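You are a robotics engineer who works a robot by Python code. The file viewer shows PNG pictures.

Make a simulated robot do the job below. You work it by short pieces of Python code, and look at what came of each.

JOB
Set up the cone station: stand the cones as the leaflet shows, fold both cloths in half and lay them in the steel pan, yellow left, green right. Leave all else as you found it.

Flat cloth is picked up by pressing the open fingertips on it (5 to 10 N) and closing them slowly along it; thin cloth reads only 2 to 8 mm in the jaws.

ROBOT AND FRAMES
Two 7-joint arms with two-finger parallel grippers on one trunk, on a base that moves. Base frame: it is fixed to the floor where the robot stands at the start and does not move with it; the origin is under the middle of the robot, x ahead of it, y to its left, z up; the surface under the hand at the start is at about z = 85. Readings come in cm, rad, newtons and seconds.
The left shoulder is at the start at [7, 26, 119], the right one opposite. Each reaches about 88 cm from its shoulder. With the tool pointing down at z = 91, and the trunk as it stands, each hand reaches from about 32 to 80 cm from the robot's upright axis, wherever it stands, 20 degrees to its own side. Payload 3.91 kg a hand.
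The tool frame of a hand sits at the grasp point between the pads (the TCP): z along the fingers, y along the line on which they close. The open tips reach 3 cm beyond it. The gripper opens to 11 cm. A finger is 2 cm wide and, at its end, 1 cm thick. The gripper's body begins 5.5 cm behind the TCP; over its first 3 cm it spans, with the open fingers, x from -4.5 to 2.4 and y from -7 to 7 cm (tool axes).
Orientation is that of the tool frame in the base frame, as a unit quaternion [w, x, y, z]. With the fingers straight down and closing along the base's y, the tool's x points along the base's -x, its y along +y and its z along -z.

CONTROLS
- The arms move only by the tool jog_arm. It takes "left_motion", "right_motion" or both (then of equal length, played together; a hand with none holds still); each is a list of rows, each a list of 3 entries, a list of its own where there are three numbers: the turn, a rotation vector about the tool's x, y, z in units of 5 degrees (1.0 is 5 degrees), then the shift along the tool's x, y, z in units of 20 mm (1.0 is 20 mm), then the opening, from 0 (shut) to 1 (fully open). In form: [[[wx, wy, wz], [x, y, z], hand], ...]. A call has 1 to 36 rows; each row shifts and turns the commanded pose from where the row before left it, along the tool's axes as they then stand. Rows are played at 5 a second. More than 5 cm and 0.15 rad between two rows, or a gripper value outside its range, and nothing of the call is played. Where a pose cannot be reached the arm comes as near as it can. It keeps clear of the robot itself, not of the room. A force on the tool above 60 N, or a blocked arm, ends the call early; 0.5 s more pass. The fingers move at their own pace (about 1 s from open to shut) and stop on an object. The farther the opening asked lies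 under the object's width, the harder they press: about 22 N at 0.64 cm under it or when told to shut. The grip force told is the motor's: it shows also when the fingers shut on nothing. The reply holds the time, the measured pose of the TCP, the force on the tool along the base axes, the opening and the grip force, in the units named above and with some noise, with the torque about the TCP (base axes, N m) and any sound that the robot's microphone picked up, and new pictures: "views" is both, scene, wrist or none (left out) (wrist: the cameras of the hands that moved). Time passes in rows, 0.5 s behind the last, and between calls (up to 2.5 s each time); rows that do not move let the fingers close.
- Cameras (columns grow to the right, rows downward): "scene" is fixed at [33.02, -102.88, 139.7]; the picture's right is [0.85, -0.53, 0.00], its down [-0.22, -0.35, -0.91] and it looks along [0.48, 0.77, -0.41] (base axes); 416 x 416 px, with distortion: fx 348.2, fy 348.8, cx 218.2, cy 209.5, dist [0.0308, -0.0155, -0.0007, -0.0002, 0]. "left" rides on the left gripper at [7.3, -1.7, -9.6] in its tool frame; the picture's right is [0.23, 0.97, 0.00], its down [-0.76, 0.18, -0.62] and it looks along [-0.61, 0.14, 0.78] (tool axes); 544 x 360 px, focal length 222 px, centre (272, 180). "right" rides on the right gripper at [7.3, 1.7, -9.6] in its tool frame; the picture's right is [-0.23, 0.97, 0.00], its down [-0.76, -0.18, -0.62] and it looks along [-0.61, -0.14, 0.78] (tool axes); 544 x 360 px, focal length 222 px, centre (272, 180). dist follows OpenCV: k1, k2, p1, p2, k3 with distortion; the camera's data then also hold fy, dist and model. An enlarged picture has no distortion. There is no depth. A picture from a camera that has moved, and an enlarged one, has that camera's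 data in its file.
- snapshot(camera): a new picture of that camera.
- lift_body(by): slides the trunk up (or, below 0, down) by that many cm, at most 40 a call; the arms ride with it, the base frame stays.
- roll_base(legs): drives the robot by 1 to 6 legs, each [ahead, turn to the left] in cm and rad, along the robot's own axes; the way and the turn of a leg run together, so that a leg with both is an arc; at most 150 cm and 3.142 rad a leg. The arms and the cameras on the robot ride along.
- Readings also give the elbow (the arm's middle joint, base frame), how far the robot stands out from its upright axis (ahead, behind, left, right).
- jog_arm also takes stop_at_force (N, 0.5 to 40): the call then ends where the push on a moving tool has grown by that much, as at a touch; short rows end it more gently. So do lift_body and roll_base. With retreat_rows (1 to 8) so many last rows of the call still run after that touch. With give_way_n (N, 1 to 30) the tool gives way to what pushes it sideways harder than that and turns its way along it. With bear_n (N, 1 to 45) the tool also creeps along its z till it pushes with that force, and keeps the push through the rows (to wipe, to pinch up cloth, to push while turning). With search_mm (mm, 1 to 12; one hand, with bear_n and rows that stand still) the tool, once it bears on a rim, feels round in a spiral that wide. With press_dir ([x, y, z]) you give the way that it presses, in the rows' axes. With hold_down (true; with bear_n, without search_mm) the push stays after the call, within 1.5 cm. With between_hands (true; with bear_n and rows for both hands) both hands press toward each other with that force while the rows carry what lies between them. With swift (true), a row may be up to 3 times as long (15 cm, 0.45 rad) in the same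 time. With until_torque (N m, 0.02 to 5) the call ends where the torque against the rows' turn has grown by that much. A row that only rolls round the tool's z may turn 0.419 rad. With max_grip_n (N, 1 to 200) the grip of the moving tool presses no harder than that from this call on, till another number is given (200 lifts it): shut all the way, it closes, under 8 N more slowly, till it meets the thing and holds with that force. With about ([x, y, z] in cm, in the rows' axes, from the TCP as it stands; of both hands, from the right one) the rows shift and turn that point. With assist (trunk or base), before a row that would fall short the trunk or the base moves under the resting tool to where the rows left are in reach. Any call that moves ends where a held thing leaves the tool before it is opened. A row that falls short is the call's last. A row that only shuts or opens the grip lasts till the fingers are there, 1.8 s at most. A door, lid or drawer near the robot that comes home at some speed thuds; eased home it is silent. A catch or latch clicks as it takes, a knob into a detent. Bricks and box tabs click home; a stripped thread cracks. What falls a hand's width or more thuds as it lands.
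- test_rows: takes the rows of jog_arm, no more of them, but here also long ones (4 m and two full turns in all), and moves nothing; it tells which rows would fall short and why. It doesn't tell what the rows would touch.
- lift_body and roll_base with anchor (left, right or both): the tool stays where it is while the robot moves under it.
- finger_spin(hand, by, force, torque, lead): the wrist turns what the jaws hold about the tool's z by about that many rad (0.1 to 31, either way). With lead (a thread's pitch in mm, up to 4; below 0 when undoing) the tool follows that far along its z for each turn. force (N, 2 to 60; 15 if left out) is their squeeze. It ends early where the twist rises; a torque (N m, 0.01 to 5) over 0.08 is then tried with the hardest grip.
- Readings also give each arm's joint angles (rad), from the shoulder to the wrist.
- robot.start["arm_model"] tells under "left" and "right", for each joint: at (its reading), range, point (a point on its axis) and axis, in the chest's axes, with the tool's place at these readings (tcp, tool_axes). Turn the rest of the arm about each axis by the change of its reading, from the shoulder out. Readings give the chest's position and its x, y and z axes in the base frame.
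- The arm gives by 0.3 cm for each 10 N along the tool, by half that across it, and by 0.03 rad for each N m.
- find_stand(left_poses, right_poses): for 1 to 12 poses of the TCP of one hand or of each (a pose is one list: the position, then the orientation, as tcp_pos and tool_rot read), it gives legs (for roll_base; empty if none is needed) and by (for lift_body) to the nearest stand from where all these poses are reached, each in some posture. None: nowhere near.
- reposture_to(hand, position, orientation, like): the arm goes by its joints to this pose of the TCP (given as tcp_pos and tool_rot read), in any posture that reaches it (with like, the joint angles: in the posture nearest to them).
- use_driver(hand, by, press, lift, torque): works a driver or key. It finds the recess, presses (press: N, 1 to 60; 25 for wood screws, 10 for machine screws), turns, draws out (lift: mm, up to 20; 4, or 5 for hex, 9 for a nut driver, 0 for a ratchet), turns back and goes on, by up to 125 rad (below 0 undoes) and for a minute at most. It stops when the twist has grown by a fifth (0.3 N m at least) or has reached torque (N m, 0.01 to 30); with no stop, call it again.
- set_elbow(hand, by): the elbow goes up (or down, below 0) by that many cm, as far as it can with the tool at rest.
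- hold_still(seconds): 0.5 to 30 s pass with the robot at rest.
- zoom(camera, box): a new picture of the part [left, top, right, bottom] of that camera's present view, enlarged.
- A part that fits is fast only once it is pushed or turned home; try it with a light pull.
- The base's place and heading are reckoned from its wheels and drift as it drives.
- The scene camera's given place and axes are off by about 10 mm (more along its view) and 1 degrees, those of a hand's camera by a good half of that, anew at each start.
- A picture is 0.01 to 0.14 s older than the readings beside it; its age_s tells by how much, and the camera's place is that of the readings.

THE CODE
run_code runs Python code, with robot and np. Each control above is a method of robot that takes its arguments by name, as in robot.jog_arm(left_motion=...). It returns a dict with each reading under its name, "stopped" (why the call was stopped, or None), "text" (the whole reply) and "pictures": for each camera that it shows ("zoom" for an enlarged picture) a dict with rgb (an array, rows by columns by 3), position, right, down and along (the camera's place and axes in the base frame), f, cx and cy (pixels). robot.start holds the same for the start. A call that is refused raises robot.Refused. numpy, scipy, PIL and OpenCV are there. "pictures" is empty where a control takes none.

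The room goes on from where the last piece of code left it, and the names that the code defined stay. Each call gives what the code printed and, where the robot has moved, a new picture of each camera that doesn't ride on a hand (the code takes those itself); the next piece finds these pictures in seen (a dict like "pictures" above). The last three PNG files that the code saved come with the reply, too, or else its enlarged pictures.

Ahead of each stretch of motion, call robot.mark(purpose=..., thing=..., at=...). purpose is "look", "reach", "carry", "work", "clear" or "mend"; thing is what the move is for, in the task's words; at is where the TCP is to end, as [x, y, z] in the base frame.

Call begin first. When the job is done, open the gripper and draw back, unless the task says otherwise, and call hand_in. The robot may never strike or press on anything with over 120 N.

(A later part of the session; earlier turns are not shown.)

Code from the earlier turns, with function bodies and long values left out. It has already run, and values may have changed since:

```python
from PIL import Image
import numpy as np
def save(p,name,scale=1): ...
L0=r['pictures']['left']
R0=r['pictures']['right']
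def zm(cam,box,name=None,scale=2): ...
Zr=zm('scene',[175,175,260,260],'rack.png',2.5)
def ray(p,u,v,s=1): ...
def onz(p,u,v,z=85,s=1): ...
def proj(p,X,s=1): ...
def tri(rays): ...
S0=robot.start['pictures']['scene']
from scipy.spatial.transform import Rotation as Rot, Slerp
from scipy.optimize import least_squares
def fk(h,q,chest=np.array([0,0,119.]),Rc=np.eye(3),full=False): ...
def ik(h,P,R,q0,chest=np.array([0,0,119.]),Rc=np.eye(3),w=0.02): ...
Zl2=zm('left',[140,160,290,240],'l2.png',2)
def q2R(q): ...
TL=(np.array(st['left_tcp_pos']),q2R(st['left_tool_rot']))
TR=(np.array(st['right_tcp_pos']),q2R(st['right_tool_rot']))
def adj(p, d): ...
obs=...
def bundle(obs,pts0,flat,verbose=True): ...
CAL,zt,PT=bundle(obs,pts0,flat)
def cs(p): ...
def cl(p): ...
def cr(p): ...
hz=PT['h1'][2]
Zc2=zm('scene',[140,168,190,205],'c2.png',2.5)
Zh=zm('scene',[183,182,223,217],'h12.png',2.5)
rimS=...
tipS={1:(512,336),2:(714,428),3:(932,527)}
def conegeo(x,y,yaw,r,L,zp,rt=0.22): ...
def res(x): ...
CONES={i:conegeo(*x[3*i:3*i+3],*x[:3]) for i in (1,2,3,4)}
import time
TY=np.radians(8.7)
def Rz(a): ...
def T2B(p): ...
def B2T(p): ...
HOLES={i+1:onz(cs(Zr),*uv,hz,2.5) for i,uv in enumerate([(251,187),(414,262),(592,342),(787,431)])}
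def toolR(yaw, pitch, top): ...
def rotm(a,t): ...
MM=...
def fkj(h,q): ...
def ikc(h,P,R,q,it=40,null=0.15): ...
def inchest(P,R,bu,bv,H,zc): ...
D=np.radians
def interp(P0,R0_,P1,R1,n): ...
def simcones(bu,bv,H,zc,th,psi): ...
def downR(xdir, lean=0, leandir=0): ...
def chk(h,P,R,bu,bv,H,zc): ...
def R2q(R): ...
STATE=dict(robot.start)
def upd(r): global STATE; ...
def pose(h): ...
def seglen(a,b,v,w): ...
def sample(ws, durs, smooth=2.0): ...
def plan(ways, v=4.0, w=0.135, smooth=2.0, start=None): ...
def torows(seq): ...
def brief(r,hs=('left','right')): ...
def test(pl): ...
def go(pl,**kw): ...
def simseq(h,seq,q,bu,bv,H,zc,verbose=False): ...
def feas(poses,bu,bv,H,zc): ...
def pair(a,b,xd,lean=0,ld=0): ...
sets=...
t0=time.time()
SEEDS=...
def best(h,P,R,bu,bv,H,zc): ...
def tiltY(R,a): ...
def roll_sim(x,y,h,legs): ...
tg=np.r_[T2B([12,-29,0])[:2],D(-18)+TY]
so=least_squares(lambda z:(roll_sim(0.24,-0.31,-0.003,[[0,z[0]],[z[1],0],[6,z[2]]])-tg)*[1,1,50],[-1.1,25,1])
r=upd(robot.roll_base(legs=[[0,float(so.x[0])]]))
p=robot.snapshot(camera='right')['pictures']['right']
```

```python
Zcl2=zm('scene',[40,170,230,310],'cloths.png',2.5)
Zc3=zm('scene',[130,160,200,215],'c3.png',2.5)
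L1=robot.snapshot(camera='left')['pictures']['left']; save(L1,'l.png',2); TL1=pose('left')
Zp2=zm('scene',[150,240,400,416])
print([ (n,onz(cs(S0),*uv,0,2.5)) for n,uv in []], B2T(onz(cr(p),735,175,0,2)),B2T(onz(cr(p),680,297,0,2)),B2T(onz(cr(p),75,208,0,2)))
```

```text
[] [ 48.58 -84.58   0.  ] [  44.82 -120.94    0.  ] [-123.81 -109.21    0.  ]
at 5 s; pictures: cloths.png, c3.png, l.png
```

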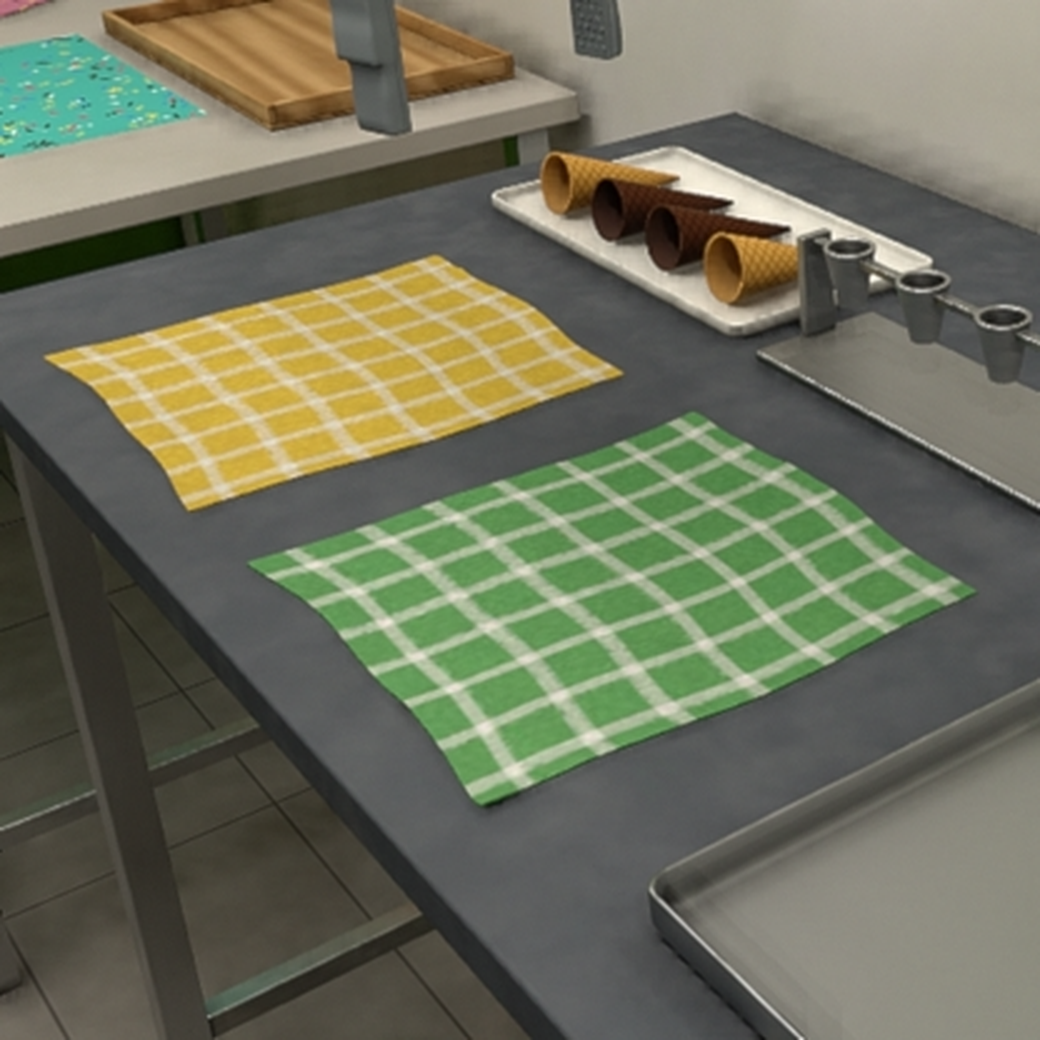

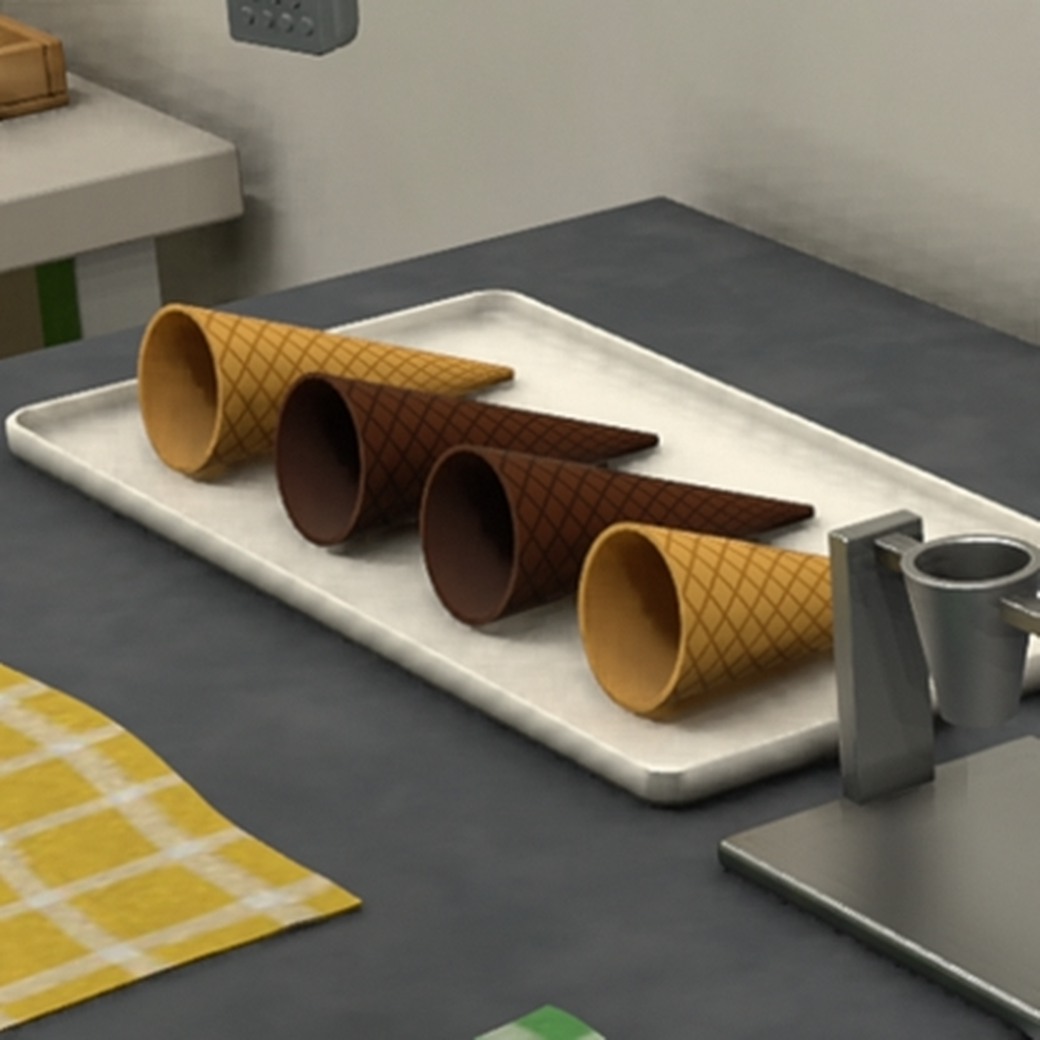

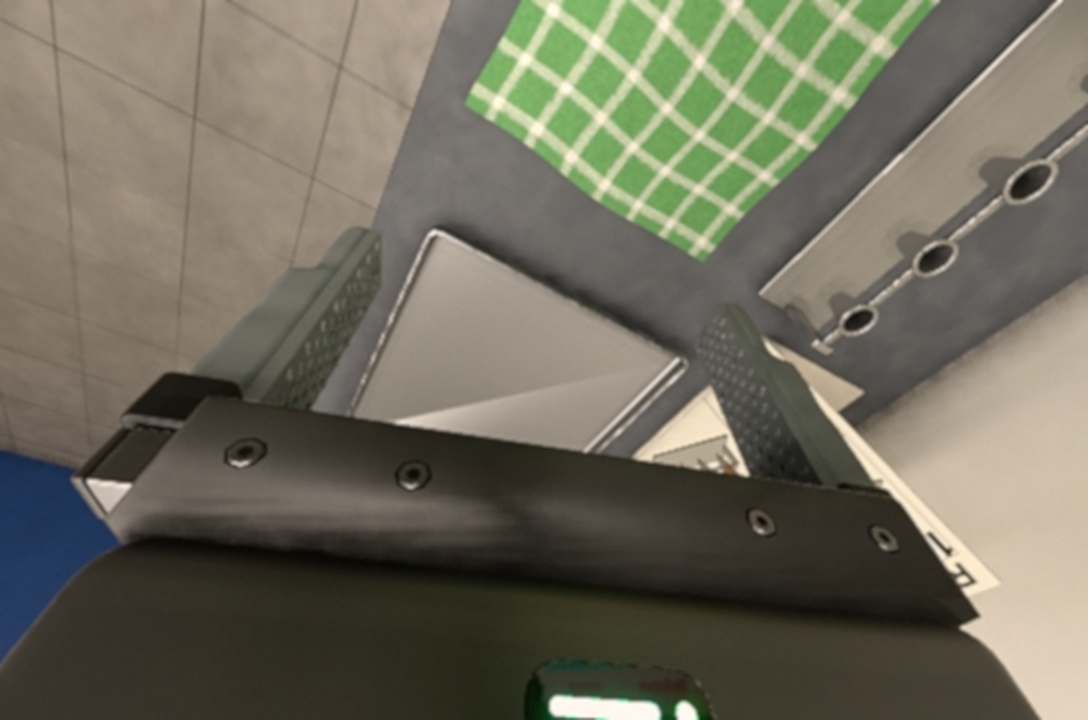

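```python
for n,uv,z in (('gNR',(466,104),85),('gFR',(704,262),85),('h2',(1030,181),hz),('h3',(934,258),hz),('h4',(858,320),hz),('panNL',(434,228),86.8),('panFL',(689,360),86.8)):
    print(n,B2T(onz(cl(L1),*uv,z,2)))
CLOTH={}
for n,uv in dict(gNL=(247,564),gNR=(479,806),gFR=(976,592),gFL=(693,411),yNL=(45,356),yNR=(188,511),yFR=(623,374),yFL=(437,254)).items():
    CLOTH[n]=onz(cs(Zcl2),*uv,85.0,2.5); print(n,B2T(CLOTH[n]))
x0=STATE['robot x, y, heading']
so=least_squares(lambda z:(roll_sim(*x0,[[z[0],0],[z[1],z[2]]])-tg)*[1,1,50],[25,6,1]); print(so.x)
legs=[[float(so.x[0]),0],[float(so.x[1]),float(so.x[2])]]
r=upd(robot.roll_base(legs=legs)); brief(r)
L2=robot.snapshot(camera='left')['pictures']['left']; save(L2,'l.png',2); TL2=pose('left')
R2=robot.snapshot(camera='right')['pictures']['right']; save(R2,'r.png',2); TR2=pose('right')
```

```text
gNR [ 45.67 -38.95  85.  ]
gFR [ 73.99 -39.07  85.  ]
h2 [ 86.28 -18.79  92.86]
h3 [ 86.34 -26.47  92.86]
h4 [ 86.5  -34.03  92.86]
panNL [ 47.68 -49.98  86.8 ]
panFL [ 80.65 -49.18  86.8 ]
gNL [ 45.1 -12.3  85. ]
gNR [ 44.81 -39.73  85.  ]
gFR [ 73.11 -40.8   85.  ]
gFL [ 73.65 -12.68  85.  ]
yNL [45.35 23.52 85.  ]
yNR [44.82 -4.26 85.  ]
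yFR [73.18 -5.   85.  ]
yFL [73.71 22.91 85.  ]
[26.28  5.93  0.93]
t 9.9 stopped None
  left T [ 72.63  -9.88 119.32] F [0.0, -0.3, 0.4] gap 11.02 grip 0.1 q [2.26, 0.778, -2.114, 1.752, -1.463, 0.459, 2.436]
  right T [ 60.58 -67.8  108.12] F [-0.1, -0.1, 0.0] gap 11.0 grip 0.1 q [1.801, 0.408, -1.791, 1.477, -1.464, 0.222, 2.627]
  robot x, y, heading: [16.59, -27.0, -0.179] | chest position: [16.62, -27.15, 129.06]
at 10 s; pictures: scene, l.png, r.png
```

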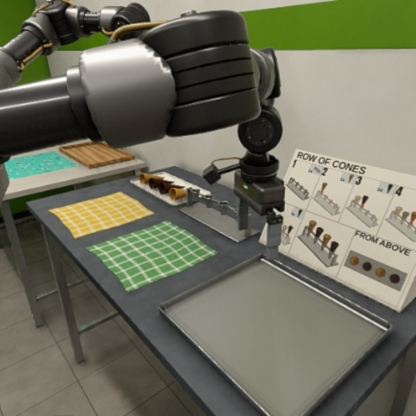

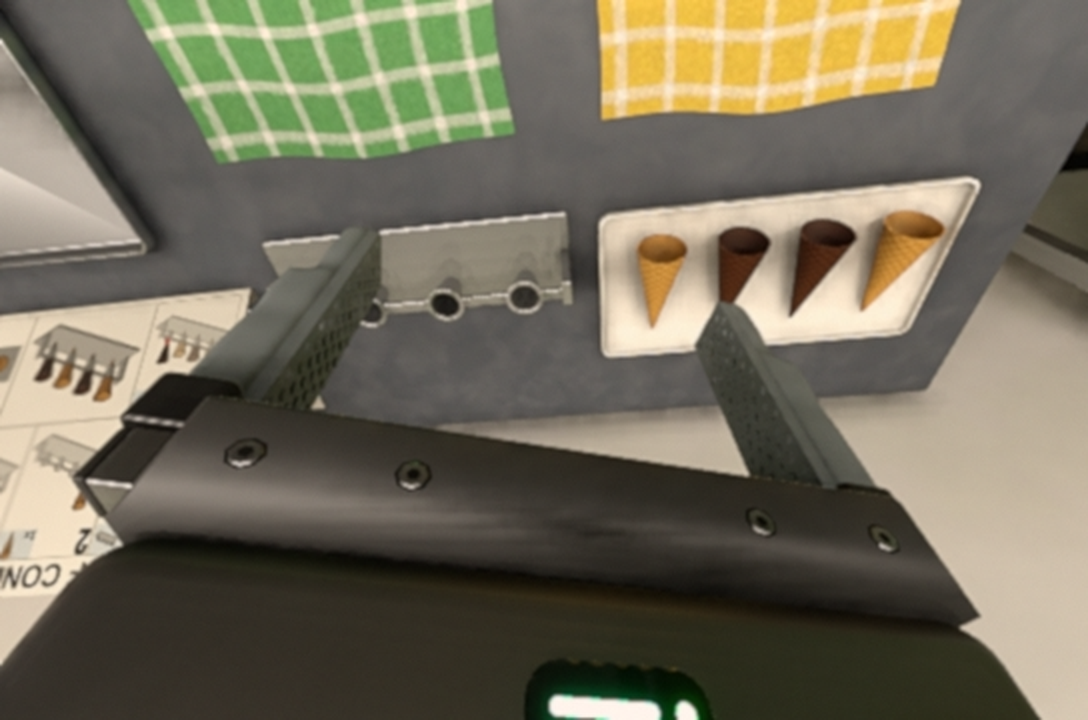

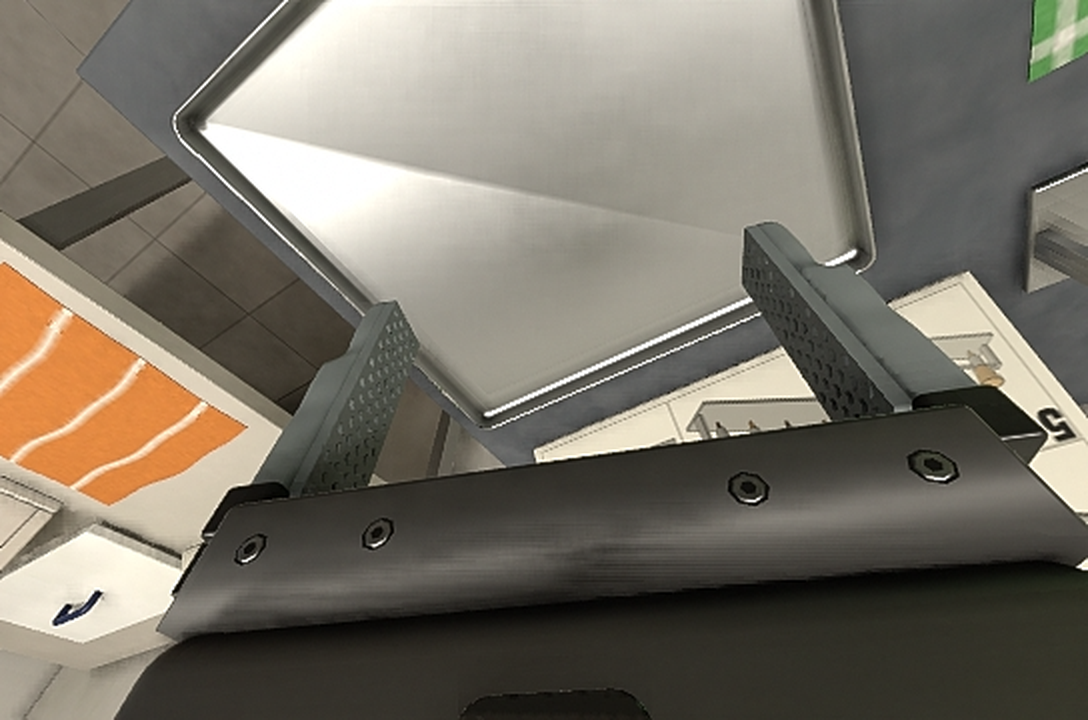

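```python
ZLc=zm('left',[295,70,495,200],'zlc.png',2)
ZLr=zm('left',[170,90,300,176],'zlr.png',2)
Zf2=zm('scene',[235,190,295,255],'zf2.png',2.5)
```

```text
at 10 s; pictures: zlc.png, zlr.png, zf2.png
```

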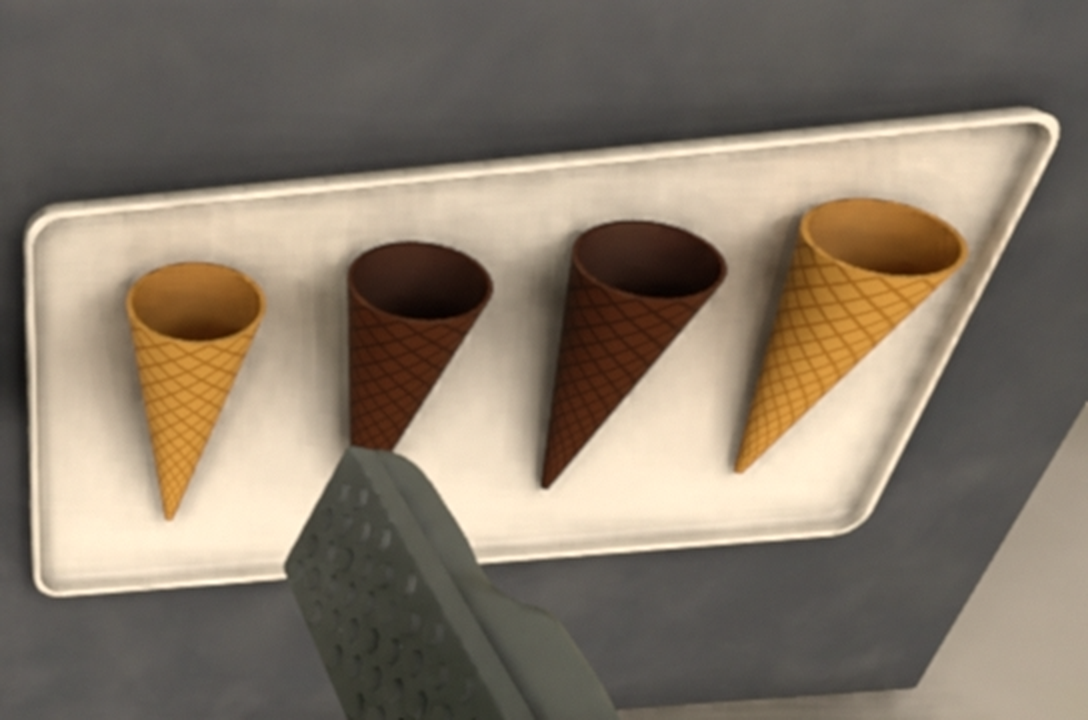

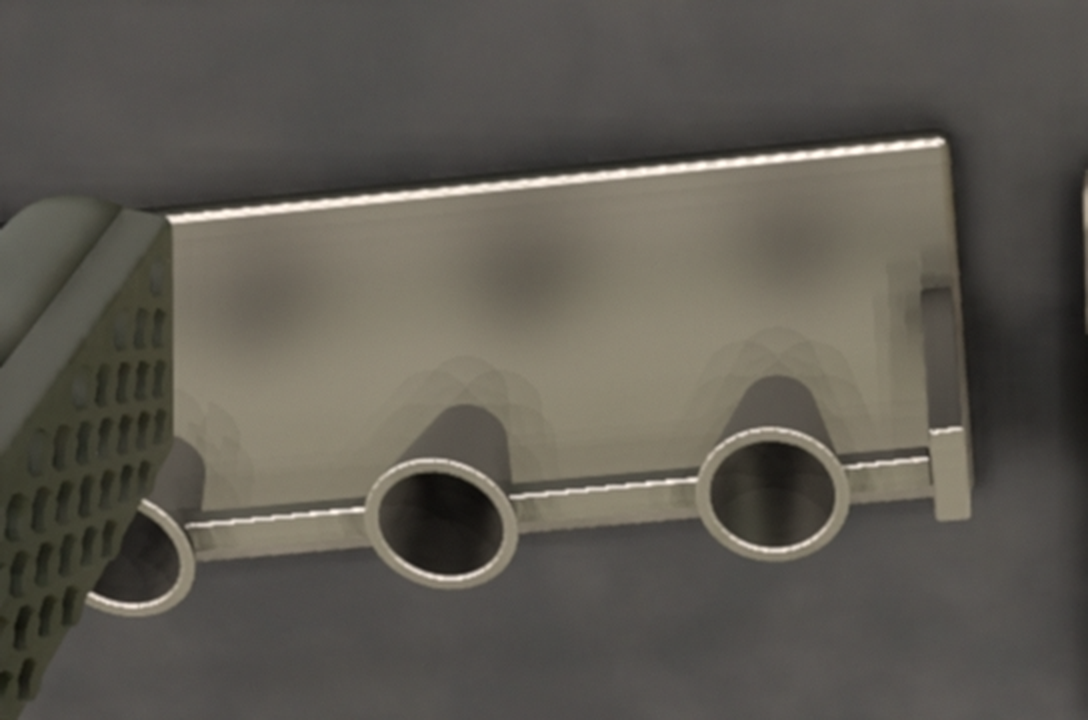

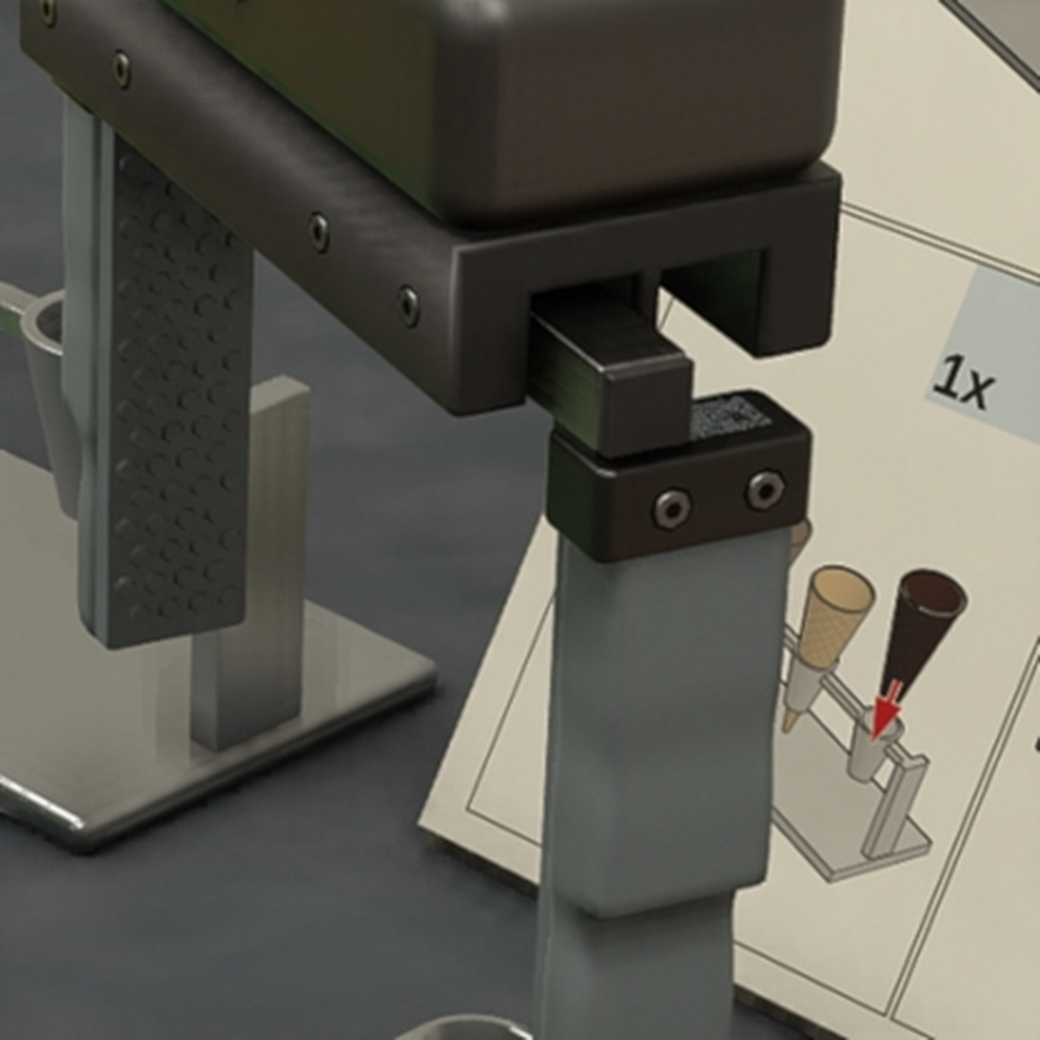

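```python
def xf(g,X): # planar drift about a point on the table
    c=np.array([70,-20,0.]); return Rz(g[2])@(np.array(X,float)-c)+c+[g[0],g[1],0]
def xfc(g,p):
    q=dict(p); q['position']=xf(g,p['position'])
    for k in('right','down','along'): q[k]=Rz(g[2])@np.array(p[k])
    return q
O=[(0,)+o for o in obs]
O+=[(0,'s',Zcl2,(437,254),2.5,'yFL'),(0,'l',Zl2,(664,132),2,'yFL'),(2,'l',L2,(937,86),2,'yFL'),
(2,'l',L2,(602,120),2,'yFR'),(2,'l',L2,(515,134),2,'gFL'),(2,'l',L2,(218,164),2,'gFR'),
(2,'l',ZLr,(945,141),2,'rNL'),(2,'l',ZLr,(773,493),2,'h1'),(2,'l',ZLr,(441,522),2,'h2'),
(0,'s',Zh,(324,282),2.5,'h1'),(0,'s',Zh,(671,440),2.5,'h2'),(0,'s',Zr,(592,342),2.5,'h3'),(0,'s',Zr,(787,431),2.5,'h4'),
(1,'l',L1,(1030,181),2,'h2'),(1,'l',L1,(934,258),2,'h3'),(1,'l',L1,(858,320),2,'h4'),(1,'l',L1,(466,104),2,'gNR'),(1,'l',L1,(704,262),2,'gFR'),
(2,'r',R2,(1029,82),2,'gFR'),(2,'r',R2,(1032,190),2,'rNR'),(2,'l',L2,(263,243),2,'rNR'),(0,'s',Zr,(770,818),2.5,'rNR'),(1,'l',L1,(760,293),2,'rNR'),
(2,'l',ZLc,(738,472),2,'t1'),(2,'l',ZLc,(545,488),2,'t2'),(0,'s',Zc2,(512,336),2.5,'t1'),(0,'s',Zc2,(714,428),2.5,'t2'),
(2,'l',ZLc,(917,686),2,'tFL'),(0,'s',Zc2,(718,86),2.5,'tFL'),
(2,'r',R2,(969,271),2,'lfL'),(0,'s',Zf2,(417,826),2.5,'lfL'),(2,'l',L2,(249,289),2,'lfL'),
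]
P2=dict(PT); P2.update(yFL=CLOTH['yFL'],h2=HOLES[2],h3=HOLES[3],h4=HOLES[4],rNR=[86.5,-27.6,85.4],t1=CONES[1][2],t2=CONES[2][2],tFL=[103.9,54,84.8],lfL=[92.4,-30.5,85])
FL={'gNR':.2,'gFR':.2,'yFR':.2,'gFL':.2,'yFL':.2,'rNL':.55,'rNR':.55,'tFL':0}
KN=[(2,'s',Zf2,(107,650),2.5,TR2[0]+TR2[1]@[1,5.5,3]),(2,'s',Zf2,(246,625),2.5,TR2[0]+TR2[1]@[-1,5.5,3])]
def bundle2(O,KN,P0,FL,cur,stands):
    names=list(P0); others=[k for k in stands if k!=cur]; no=19+3*len(others)
    def unpack(x):
        G={k:x[19+3*i:22+3*i] for i,k in enumerate(others)}; G[cur]=np.zeros(3)
        return {'s':x[:6],'l':x[6:12],'r':x[12:18]},x[18],G,{n:x[no+3*i:no+3+3*i] for i,n in enumerate(names)}
    def res(x):
        c,zt,G,P=unpack(x); out=[]
        for k,cam,p,uv,s,pt in O+KN:
            X=P[pt] if isinstance(pt,str) else xf(G[k],pt)
            o,d=ray(xfc(G[0 if cam=='s' else k],adj(p,c[cam])),*uv,s); v=X-o; dist=np.linalg.norm(v)
            out+=list(np.cross(v,d)/(0.08+0.002*dist))
        for n,dz in FL.items(): out.append((P[n][2]-zt-dz)/0.1)
        for n in('h2','h3','h4'): out.append((P[n][2]-P['h1'][2])/0.05)
        out.append((zt-85)/0.4)
        out+=list(c['s'][:3]/[.8,.8,1.5])+list(c['s'][3:]/0.015)
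        for k in 'lr': out+=list(c[k][:3]/.4)+list(c[k][3:]/0.008)
        for k in others: out+=list(G[k]/[3,3,.05])
        return np.array(out)
    x0=np.r_[np.zeros(18),85,np.zeros(3*len(others)),np.ravel([P0[n] for n in names])]
    sol=least_squares(res,x0); c,zt,G,P=unpack(sol.x)
    for k in c: print(k,c[k][:3],np.degrees(c[k][3:]))
    print('zt',zt,{k:(g[:2],round(np.degrees(g[2]),2)) for k,g in G.items()})
    print({n:B2T(v) for n,v in P.items()})
    print(np.linalg.norm(sol.fun[:3*len(O+KN)].reshape(-1,3),axis=1))
    return c,zt,G,P
CAL,zt,G,PT2=bundle2(O,KN,P2,FL,2,(0,1,2))
def cs(p): return xfc(G[0],adj(p,CAL['s']))
rimS3={1:[(176,303),(145,335),(137,385),(160,455),(195,478),(218,435),(222,395),(205,325)]}
rimLc={1:[(800,228),(825,204),(866,198),(930,212),(967,250),(945,273),(900,277),(835,261)],
 2:[(573,252),(595,227),(632,220),(695,233),(727,270),(705,294),(665,299),(600,283)],
 3:[(348,279),(370,250),(410,241),(465,253),(493,287),(470,314),(430,321),(372,308)],
 4:[(127,302),(150,272),(195,262),(243,272),(266,301),(243,331),(197,341),(150,330)]}
tipL={1:(738,472),2:(545,488),4:(169,520)}
def res(x):
    r,L,zp=x[:3]; out=[]
    for i in (1,2,3,4):
        c,ax,tip=conegeo(*x[3*i:3*i+3],r,L,zp)
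        for p,sc,lst in ((cs(Zc2),2.5,rimS.get(i,[])),(cs(Zc3),2.5,rimS3.get(i,[])),(cl(ZLc),2,rimLc[i])):
            for uv in lst:
                o,d=ray(p,*uv,sc); X=o+d*((c-o)@ax)/(d@ax); out.append((np.linalg.norm(X-c)-r)/0.1)
        if i in tipS: o,d=ray(cs(Zc2),*tipS[i],2.5); out+=list(np.cross(tip-o,d)/0.15)
        if i in tipL: o,d=ray(cl(ZLc),*tipL[i],2); out+=list(np.cross(tip-o,d)/0.1)
        out.append((x[3*i+2]-0.16)/0.05)
    return np.array(out)
sol=least_squares(res,[2.5,12,85.3,80,37,.15,81,29,.15,82,21,.15,83,13,.15]); x=sol.x
print(x[:3],x[3:].reshape(4,3),np.abs(sol.fun).max())
CR,CL_,ZP=x[:3]; CYAW={i:x[3*i+2] for i in (1,2,3,4)}
CONES={i:conegeo(*x[3*i:3*i+3],*x[:3]) for i in (1,2,3,4)}
HOLES={i:PT2['h%d'%i] for i in (1,2,3,4)}
for i in CONES: print(i,B2T(CONES[i][0]),np.degrees(CYAW[i]))
```

```text
s [0.49 0.8  0.15] [-0.46 -0.67  0.62]
l [ 0.07 -0.   -0.32] [-0.23 -0.42  0.16]
r [-0.65  0.04  0.06] [-0.62 -0.32 -0.15]
zt 84.82607477039778 {0: (array([ 0.49, -0.07]), np.float64(0.24)), 1: (array([-0.06, -1.67]), np.float64(-0.95)), 2: (array([0., 0.]), np.float64(0.0))}
{'gNR': array([ 45.23, -40.32,  85.06]), 'gFR': array([ 73.45, -41.02,  85.01]), 'yFR': array([73.59, -5.06, 85.01]), 'gFL': array([ 73.93, -12.87,  85.02]), 'rNL': array([81.59, -8.8 , 85.37]), 'h1': array([ 86.34, -13.33,  92.92]), 'yFL': array([73.87, 23.19, 85.03]), 'h2': array([ 86.27, -20.99,  92.91]), 'h3': array([ 86.15, -28.68,  92.92]), 'h4': array([ 86.17, -36.24,  92.92]), 'rNR': array([ 81.4 , -40.63,  85.37]), 't1': array([96.64, 24.46, 85.28]), 't2': array([96.6 , 16.43, 85.33]), 'tFL': array([110.94,  37.86,  84.82]), 'lfL': array([ 86.29, -44.73,  85.53])}
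[0.71 0.36 0.35 1.   0.18 0.21 0.25 0.14 0.42 0.15 0.36 0.11 0.21 0.18
 0.48 0.17 0.34 0.4  0.49 0.11 0.27 0.36 0.65 0.8  0.13 0.33 0.42 0.29
 0.19 0.16 0.04 0.11 0.47 0.44 0.3  0.2  0.18 0.12 0.44 0.46 0.14 0.43
 0.55 0.13 0.04 0.03 0.08 0.05 0.04 0.12 0.23 0.33 0.06 0.31 0.3 ]
[ 2.46 11.56 85.12] [[80.61 37.1   0.15]
 [81.82 29.2   0.15]
 [83.01 21.28  0.16]
 [84.17 13.31  0.15]] 2.0197774212240827
1 [85.29 24.48 87.54] 8.80798585645283
2 [85.29 16.49 87.54] 8.41059774551913
3 [85.27  8.47 87.54] 8.990777904173349
4 [85.22  0.43 87.54] 8.668507861986136
at 10 s; pictures: none, as the robot has not moved
```

```python
TH=D(40); RP=toolR(TY,TH,1); OFF=np.array([-0.2,0,1.3])
def grasp_pose(i): return CONES[i][0]-RP@OFF
Pg=grasp_pose(1); pre=Pg-RP[:,2]*6
P0,R0c=pose('left')
mid=T2B([74,12,106]); 
print(np.degrees(Rot.from_matrix(R0c.T@RP).as_rotvec()))
pl=plan({'left':[(pre-RP[:,2]*3+[0,0,2],RP,.62),(pre,RP,.62,3)]})
r=test(pl)
```

```text
[-68.73  11.16 147.42]
25 rows: every row is in reach
at 10 s; pictures: scene
```

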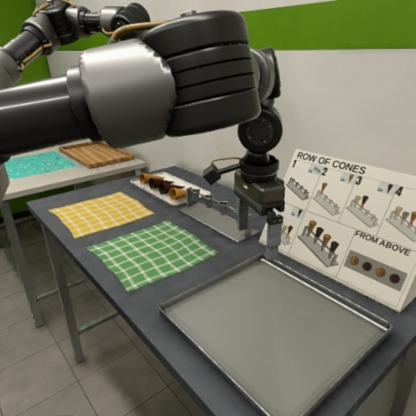

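```python
def hand_pts(g,h='left'):
    w=g*5.5; pts=[]
    for sy in(-1,1):
        for x in(-1,1):
            for y in(w,w+1): pts.append([x,sy*y,3])
            for z in(0,-3): pts.append([x,sy*(w+1.5),z])
        for x in(-4.5,2.4):
            for z in(-5.5,-8.5,-12): pts.append([x,sy*7,z]); pts.append([x,sy*3.5,z]); pts.append([x,0,z])
    cy=-1.7 if h=='left' else 1.7
    for d in ([2.5,0,0],[0,0,2.3],[0,2.5,0],[0,-2.5,0],[1.8,0,1.8],[-1.8,0,1.8],[2,0,-3]): pts.append(np.array([7.3,cy,-9.6])+d)
    return np.array(pts,float)
print(min((hand_pts(g)@R.T+P)[:,2].min() for P,R,g in pl['left']))
robot.mark(purpose='reach',thing='light cone',at=Pg.tolist())
r=go(pl,views='wrist')
La=r['pictures']['left']
from PIL import ImageDraw
def overlay(p,cal,curves,name,s=2):
    im=Image.fromarray(p['rgb']).resize((int(p['rgb'].shape[1]*s),int(p['rgb'].shape[0]*s)),Image.LANCZOS); d=ImageDraw.Draw(im); pc=cal(p)
    for c in curves:
        for X in c:
            if (np.array(X)-pc['position'])@pc['along']>0.5:
                u,v=proj(pc,X,s); d.ellipse([u-1.5,v-1.5,u+1.5,v+1.5],fill=(0,255,255))
    im.save(name)
def circle(c,ax,r,n=20):
    a=np.cross(ax,[0.3,0.9,0.1]);a/=np.linalg.norm(a);b=np.cross(ax,a)
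    return [c+r*(a*np.cos(t)+b*np.sin(t)) for t in np.linspace(0,2*np.pi,n,endpoint=False)]
def conecurves(ids): return [circle(CONES[i][0],CONES[i][1],CR)+[CONES[i][2]] for i in ids]
def holecurves(): return [circle(HOLES[i],np.array([0,0,1.]),1.42) for i in HOLES]
overlay(La,cl,conecurves((1,2,3,4))+holecurves(),'l.png')
```

```text
89.68789765994592
  left miss [ 0.08  0.08 -0.12] 0.29
t 15.4 stopped None
  left T [79.92 24.55 92.26] F [-0.7, 0.4, -0.5] gap 6.9 grip 0.0 q [1.389, 1.518, -2.201, 1.487, 0.075, -0.206, -1.318]
  left joints allow a turn about the tool's z of: [1.571, -4.189] | robot x, y, heading: [16.58, -27.0, -0.179] | chest position: [16.65, -27.05, 128.88]
at 15 s; pictures: scene, l.png
```

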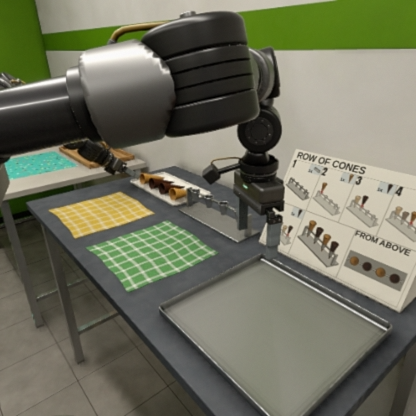

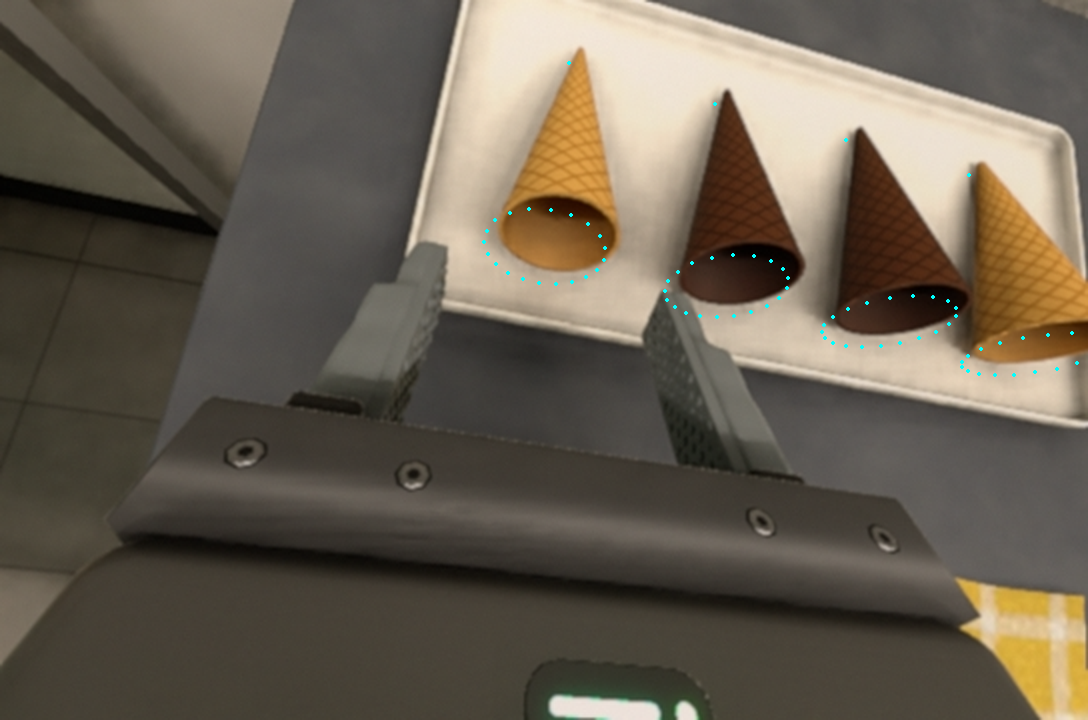

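```python
TLa=pose('left'); gapa=STATE['left_finger_gap']
ZA=zm('left',[190,10,430,169],'za.png',2)
ZAf=zm('left',[190,100,370,219],'zaf.png',2)
cur=[[TLa[0]+TLa[1]@[x,y,z] for x in(-1,1) for y in(-gapa/2,gapa/2) for z in (3,2,1,0)]]
overlay(ZAf,cl,cur,'zaf.png')
```

```text
at 15 s; pictures: za.png, zaf.png
```

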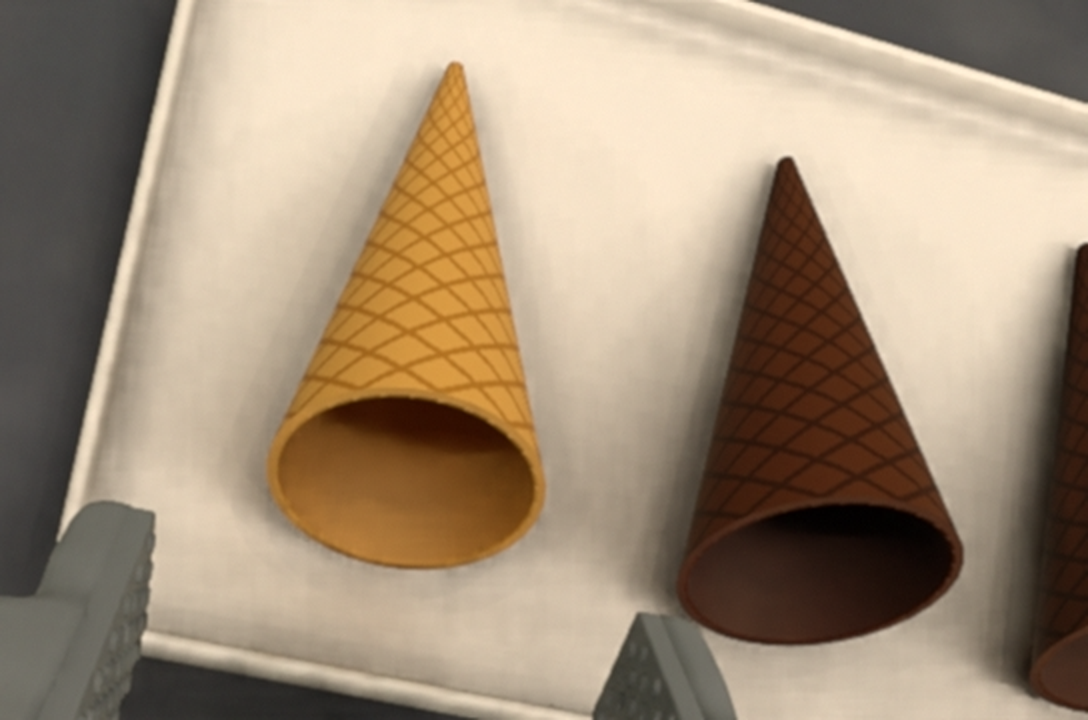

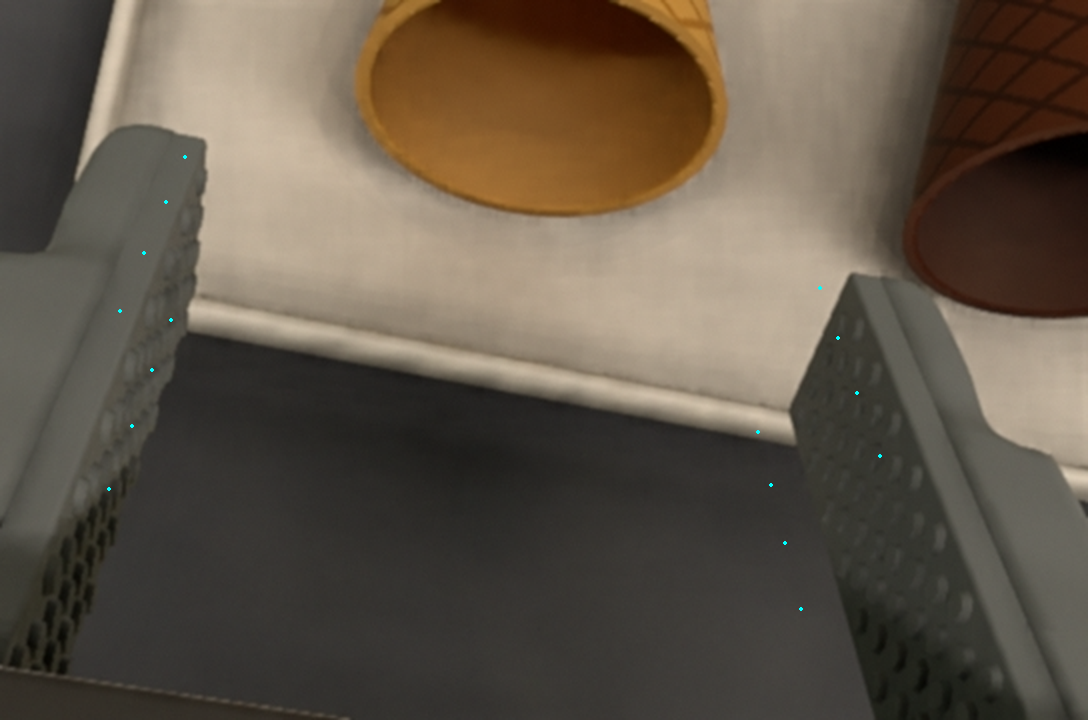

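```python
np.set_printoptions(precision=3,suppress=True)
for n,p,T in (('L0',L0,TL),('L1',L1,TL1),('L2',L2,TL2),('ZLc',ZLc,TL2),('La',La,TLa),('ZA',ZA,TLa),('ZAf',ZAf,TLa),('R0',R0,TR),('R2',R2,TR2)):
    print(n,T[1].T@(p['position']-T[0]),T[1].T@p['right'],T[1].T@p['along'],p['f'],p['cx'],p['cy'])
for n,p,T,g in (('L0',L0,TL,11.02),('L2',L2,TL2,11.02),('La',La,TLa,gapa)):
    print(n,[proj(cl(p),T[0]+T[1]@[x,y*g/2,3],2) for y in(-1,1) for x in (1,-1)])
np.set_printoptions(precision=2,suppress=True)
```

```text
L0 [ 7.22 -1.77 -9.72] [ 0.229  0.973 -0.   ] [-0.607  0.143  0.782] 222.5 272.0 180.0
L1 [ 7.307 -1.638 -9.68 ] [ 0.226  0.974 -0.001] [-0.607  0.142  0.782] 222.5 272.0 180.0
L2 [ 7.265 -1.808 -9.662] [ 0.225  0.974 -0.   ] [-0.607  0.141  0.782] 222.5 272.0 180.0
ZLc [ 7.265 -1.808 -9.662] [ 0.225  0.974 -0.   ] [-0.607  0.141  0.782] 605.1 -62.6 302.4
La [ 7.37  -1.629 -9.571] [0.227 0.974 0.001] [-0.607  0.141  0.782] 222.5 272.0 180.0
ZA [ 7.37  -1.629 -9.571] [0.227 0.974 0.001] [-0.607  0.141  0.782] 503.7 186.0 384.9
ZAf [ 7.37  -1.629 -9.571] [0.227 0.974 0.001] [-0.607  0.141  0.782] 672.4 247.8 242.0
R0 [ 7.266  1.755 -9.615] [-0.229  0.973 -0.   ] [-0.607 -0.143  0.782] 222.5 272.0 180.0
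R2 [ 7.231  1.759 -9.8  ] [-0.226  0.974  0.   ] [-0.608 -0.141  0.781] 222.5 272.0 180.0
L0 [array([378.444, 232.246]), array([378.768, 288.684]), array([712.989, 302.482]), array([688.129, 348.417])]
L2 [array([379.903, 235.288]), array([380.347, 291.533]), array([714.941, 304.166]), array([690.09 , 350.093])]
La [array([441.531, 252.201]), array([436.833, 306.109]), array([651.69 , 295.603]), array([631.122, 343.035])]
at 15 s; pictures: none, as the robot has not moved
```

```python
def tool_from_cam(p,h):
    sg=1 if h=='left' else -1
    al=np.array([-0.607,0.1415*sg,0.782]);al/=np.linalg.norm(al); ri=np.array([0.227*sg,0.974,0]);ri/=np.linalg.norm(ri)
    Ct=np.array([ri,np.cross(al,ri),al]).T; C=np.array([p['right'],p['down'],p['along']]).T
    R=Rot.from_matrix(C@Ct.T).as_matrix(); return p['position']-R@np.array([7.28,-1.71*sg,-9.64]),R
def tp(p,h,x): P,R=tool_from_cam(p,h); return P+R@np.array(x,float)
O=[o for o in O if isinstance(o[5],str) or o[1]=='s']
O+=[(0,'r',R0,(745,226),2,tp(R0,'right',[1,5.5,3])),(0,'r',R0,(397,301),2,tp(R0,'right',[1,-5.5,3])),
(2,'l',ZLr,(171,219),2,tp(ZLr,'left',[1,-5.5,3])),(2,'l',ZLc,(351,447),2,tp(ZLc,'left',[1,5.5,3])),(2,'l',ZLc,(285,570),2,tp(ZLc,'left',[-1,5.5,3])),
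(2,'l',ZAf,(205,139),2,tp(ZAf,'left',[1,-gapa/2,3])),(2,'l',ZAf,(851,273),2,tp(ZAf,'left',[1,gapa/2,3])),(2,'l',ZAf,(790,412),2,tp(ZAf,'left',[-1,gapa/2,3])),
(2,'l',ZA,(456,63),2,'t1'),(2,'l',ZA,(786,158),2,'t2'),(2,'l',La,(861,128),2,'t3'),(0,'s',Zc2,(932,527),2.5,'t3'),(2,'l',La,(981,163),2,'t4'),(2,'l',ZLc,(169,520),2,'t4'),(2,'l',La,(930,578),2,'yFL')]
P2=dict(PT2); P2.update(t3=CONES[3][2],t4=CONES[4][2])
O=[o for o in O if not (o[2] is La and isinstance(o[5],str) and o[5]=='yFL')]
CAL,zt,G,PT2=bundle2(O,KN,P2,FL,2,(0,1,2))
rimA={1:[(267,468),(300,412),(385,390),(470,408),(545,490),(510,545),(425,569),(320,541)],2:[(678,592),(720,532),(850,501),(935,515),(963,555),(900,622),(790,644),(705,628)]}
tipA={1:(456,63),2:(786,158)}
def res(x):
    r,L,zp=x[:3]; out=[]
    for i in (1,2,3,4):
        c,ax,tip=conegeo(*x[3*i:3*i+3],r,L,zp)
        for p,sc,lst,sg in ((cs(Zc2),2.5,rimS.get(i,[]),.2),(cs(Zc3),2.5,rimS3.get(i,[]),.2),(cl(ZLc),2,rimLc[i],.15),(cl(ZA),2,rimA.get(i,[]),.05)):
            for uv in lst:
                o,d=ray(p,*uv,sc); X=o+d*((c-o)@ax)/(d@ax); out.append((np.linalg.norm(X-c)-r)/sg)
        out+=list((tip-PT2['t%d'%i])/0.15)
        out.append((x[3*i+2]-0.16)/0.05)
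    return np.array(out)
sol=least_squares(res,[2.5,12,85.3,80,37,.15,81,29,.15,82,21,.15,83,13,.15]); x=sol.x
print(x[:3],np.abs(sol.fun).max())
CR,CL_,ZP=x[:3]; CYAW={i:x[3*i+2] for i in (1,2,3,4)}
CONES={i:conegeo(*x[3*i:3*i+3],*x[:3]) for i in (1,2,3,4)}
HOLES={i:PT2['h%d'%i] for i in (1,2,3,4)}
for i in CONES: print(i,B2T(CONES[i][0]),np.degrees(CYAW[i]))
overlay(La,cl,conecurves((1,2,3,4))+[[tp(La,'left',[x,y*gapa/2,3]) for x in(1,-1) for y in (1,-1)]],'l.png')
```

```text
s [0.21 0.89 0.25] [-0.41 -0.51  0.67]
l [-0.12 -0.02 -0.13] [-0.56 -0.52  0.44]
r [-0.6   0.01  0.09] [-0.71 -0.44  0.01]
zt 84.87008771312355 {0: (array([ 0.7 , -0.09]), np.float64(0.07)), 1: (array([ 0.03, -1.26]), np.float64(-1.06)), 2: (array([0., 0.]), np.float64(0.0))}
{'gNR': array([ 45.41, -40.2 ,  85.1 ]), 'gFR': array([ 73.59, -41.11,  85.05]), 'yFR': array([73.92, -5.24, 85.06]), 'gFL': array([ 74.21, -13.04,  85.06]), 'rNL': array([81.88, -9.04, 85.42]), 'h1': array([ 86.55, -13.6 ,  92.97]), 'yFL': array([74.39, 22.91, 85.08]), 'h2': array([ 86.44, -21.21,  92.97]), 'h3': array([ 86.31, -28.86,  92.97]), 'h4': array([ 86.3 , -36.41,  92.97]), 'rNR': array([ 81.52, -40.77,  85.42]), 't1': array([97.18, 24.13, 85.43]), 't2': array([97.1 , 16.14, 85.4 ]), 'tFL': array([111.63,  37.6 ,  84.87]), 'lfL': array([ 86.37, -44.86,  85.59]), 't3': array([97.01,  8.14, 85.45]), 't4': array([97.03,  0.08, 85.31])}
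[0.56 0.33 0.35 1.   0.14 0.13 0.26 0.08 0.43 0.16 0.3  0.18 0.13 0.2
 0.47 0.16 0.28 0.23 0.47 0.67 0.13 0.33 0.38 0.26 0.11 0.12 0.03 0.19
 0.46 0.39 0.29 0.23 0.18 0.17 0.47 0.42 0.17 0.41 0.55 0.18 0.29 0.22
 0.27 0.18 0.05 0.16 0.24 0.38 0.08 0.35 0.52 0.24 0.46 0.15 0.3  0.4
 0.47 0.28 0.19 0.04 0.11 0.03 0.04 0.3  0.29]
[ 2.45 11.63 85.23] 1.1291321569117785
1 [85.79 24.19 87.63] 8.264852880087997
2 [85.73 16.2  87.63] 8.738412367711522
3 [85.62  8.16 87.63] 8.702780946218335
4 [85.54  0.15 87.63] 8.533211500824311
at 15 s; pictures: l.png
```

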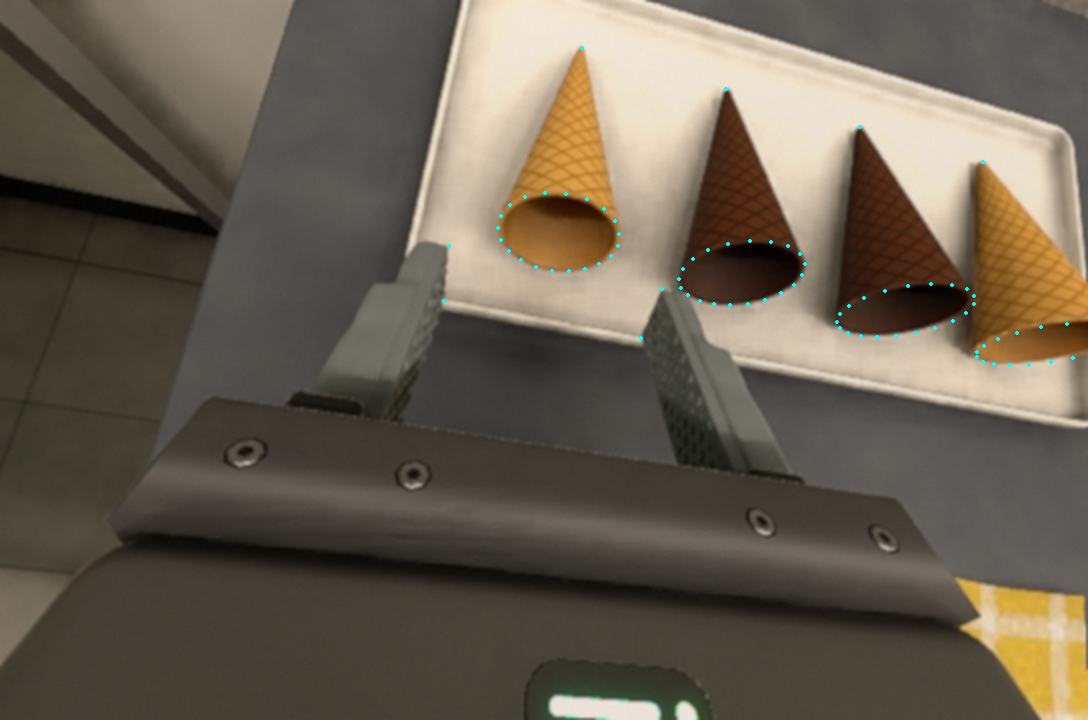

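```python
Pg=grasp_pose(1)
pl=plan({'left':[(Pg,RP,.62)]},v=2.0)
pl['left']+= [(Pg,RP,.62),(Pg,RP,0.0),(Pg,RP,0.0)]
r=go(pl,views='wrist',max_grip_n=4)
Lb=r['pictures']['left']; overlay(Lb,cl,conecurves((1,2)),'l.png')
```

```text
left miss [ 0.08 -0.06 -0.11] 0.1
t 19.1 stopped None
  left T [85.   24.11 88.51] F [-0.6, -0.3, 0.2] gap 4.89 grip 4.6 q [1.222, 1.328, -2.133, 1.229, 0.134, -0.134, -1.208]
  left joints allow a turn about the tool's z of: [1.92, -4.363] | robot x, y, heading: [16.59, -27.0, -0.179] | chest position: [16.75, -26.95, 128.69]
at 19 s; pictures: scene, l.png
```

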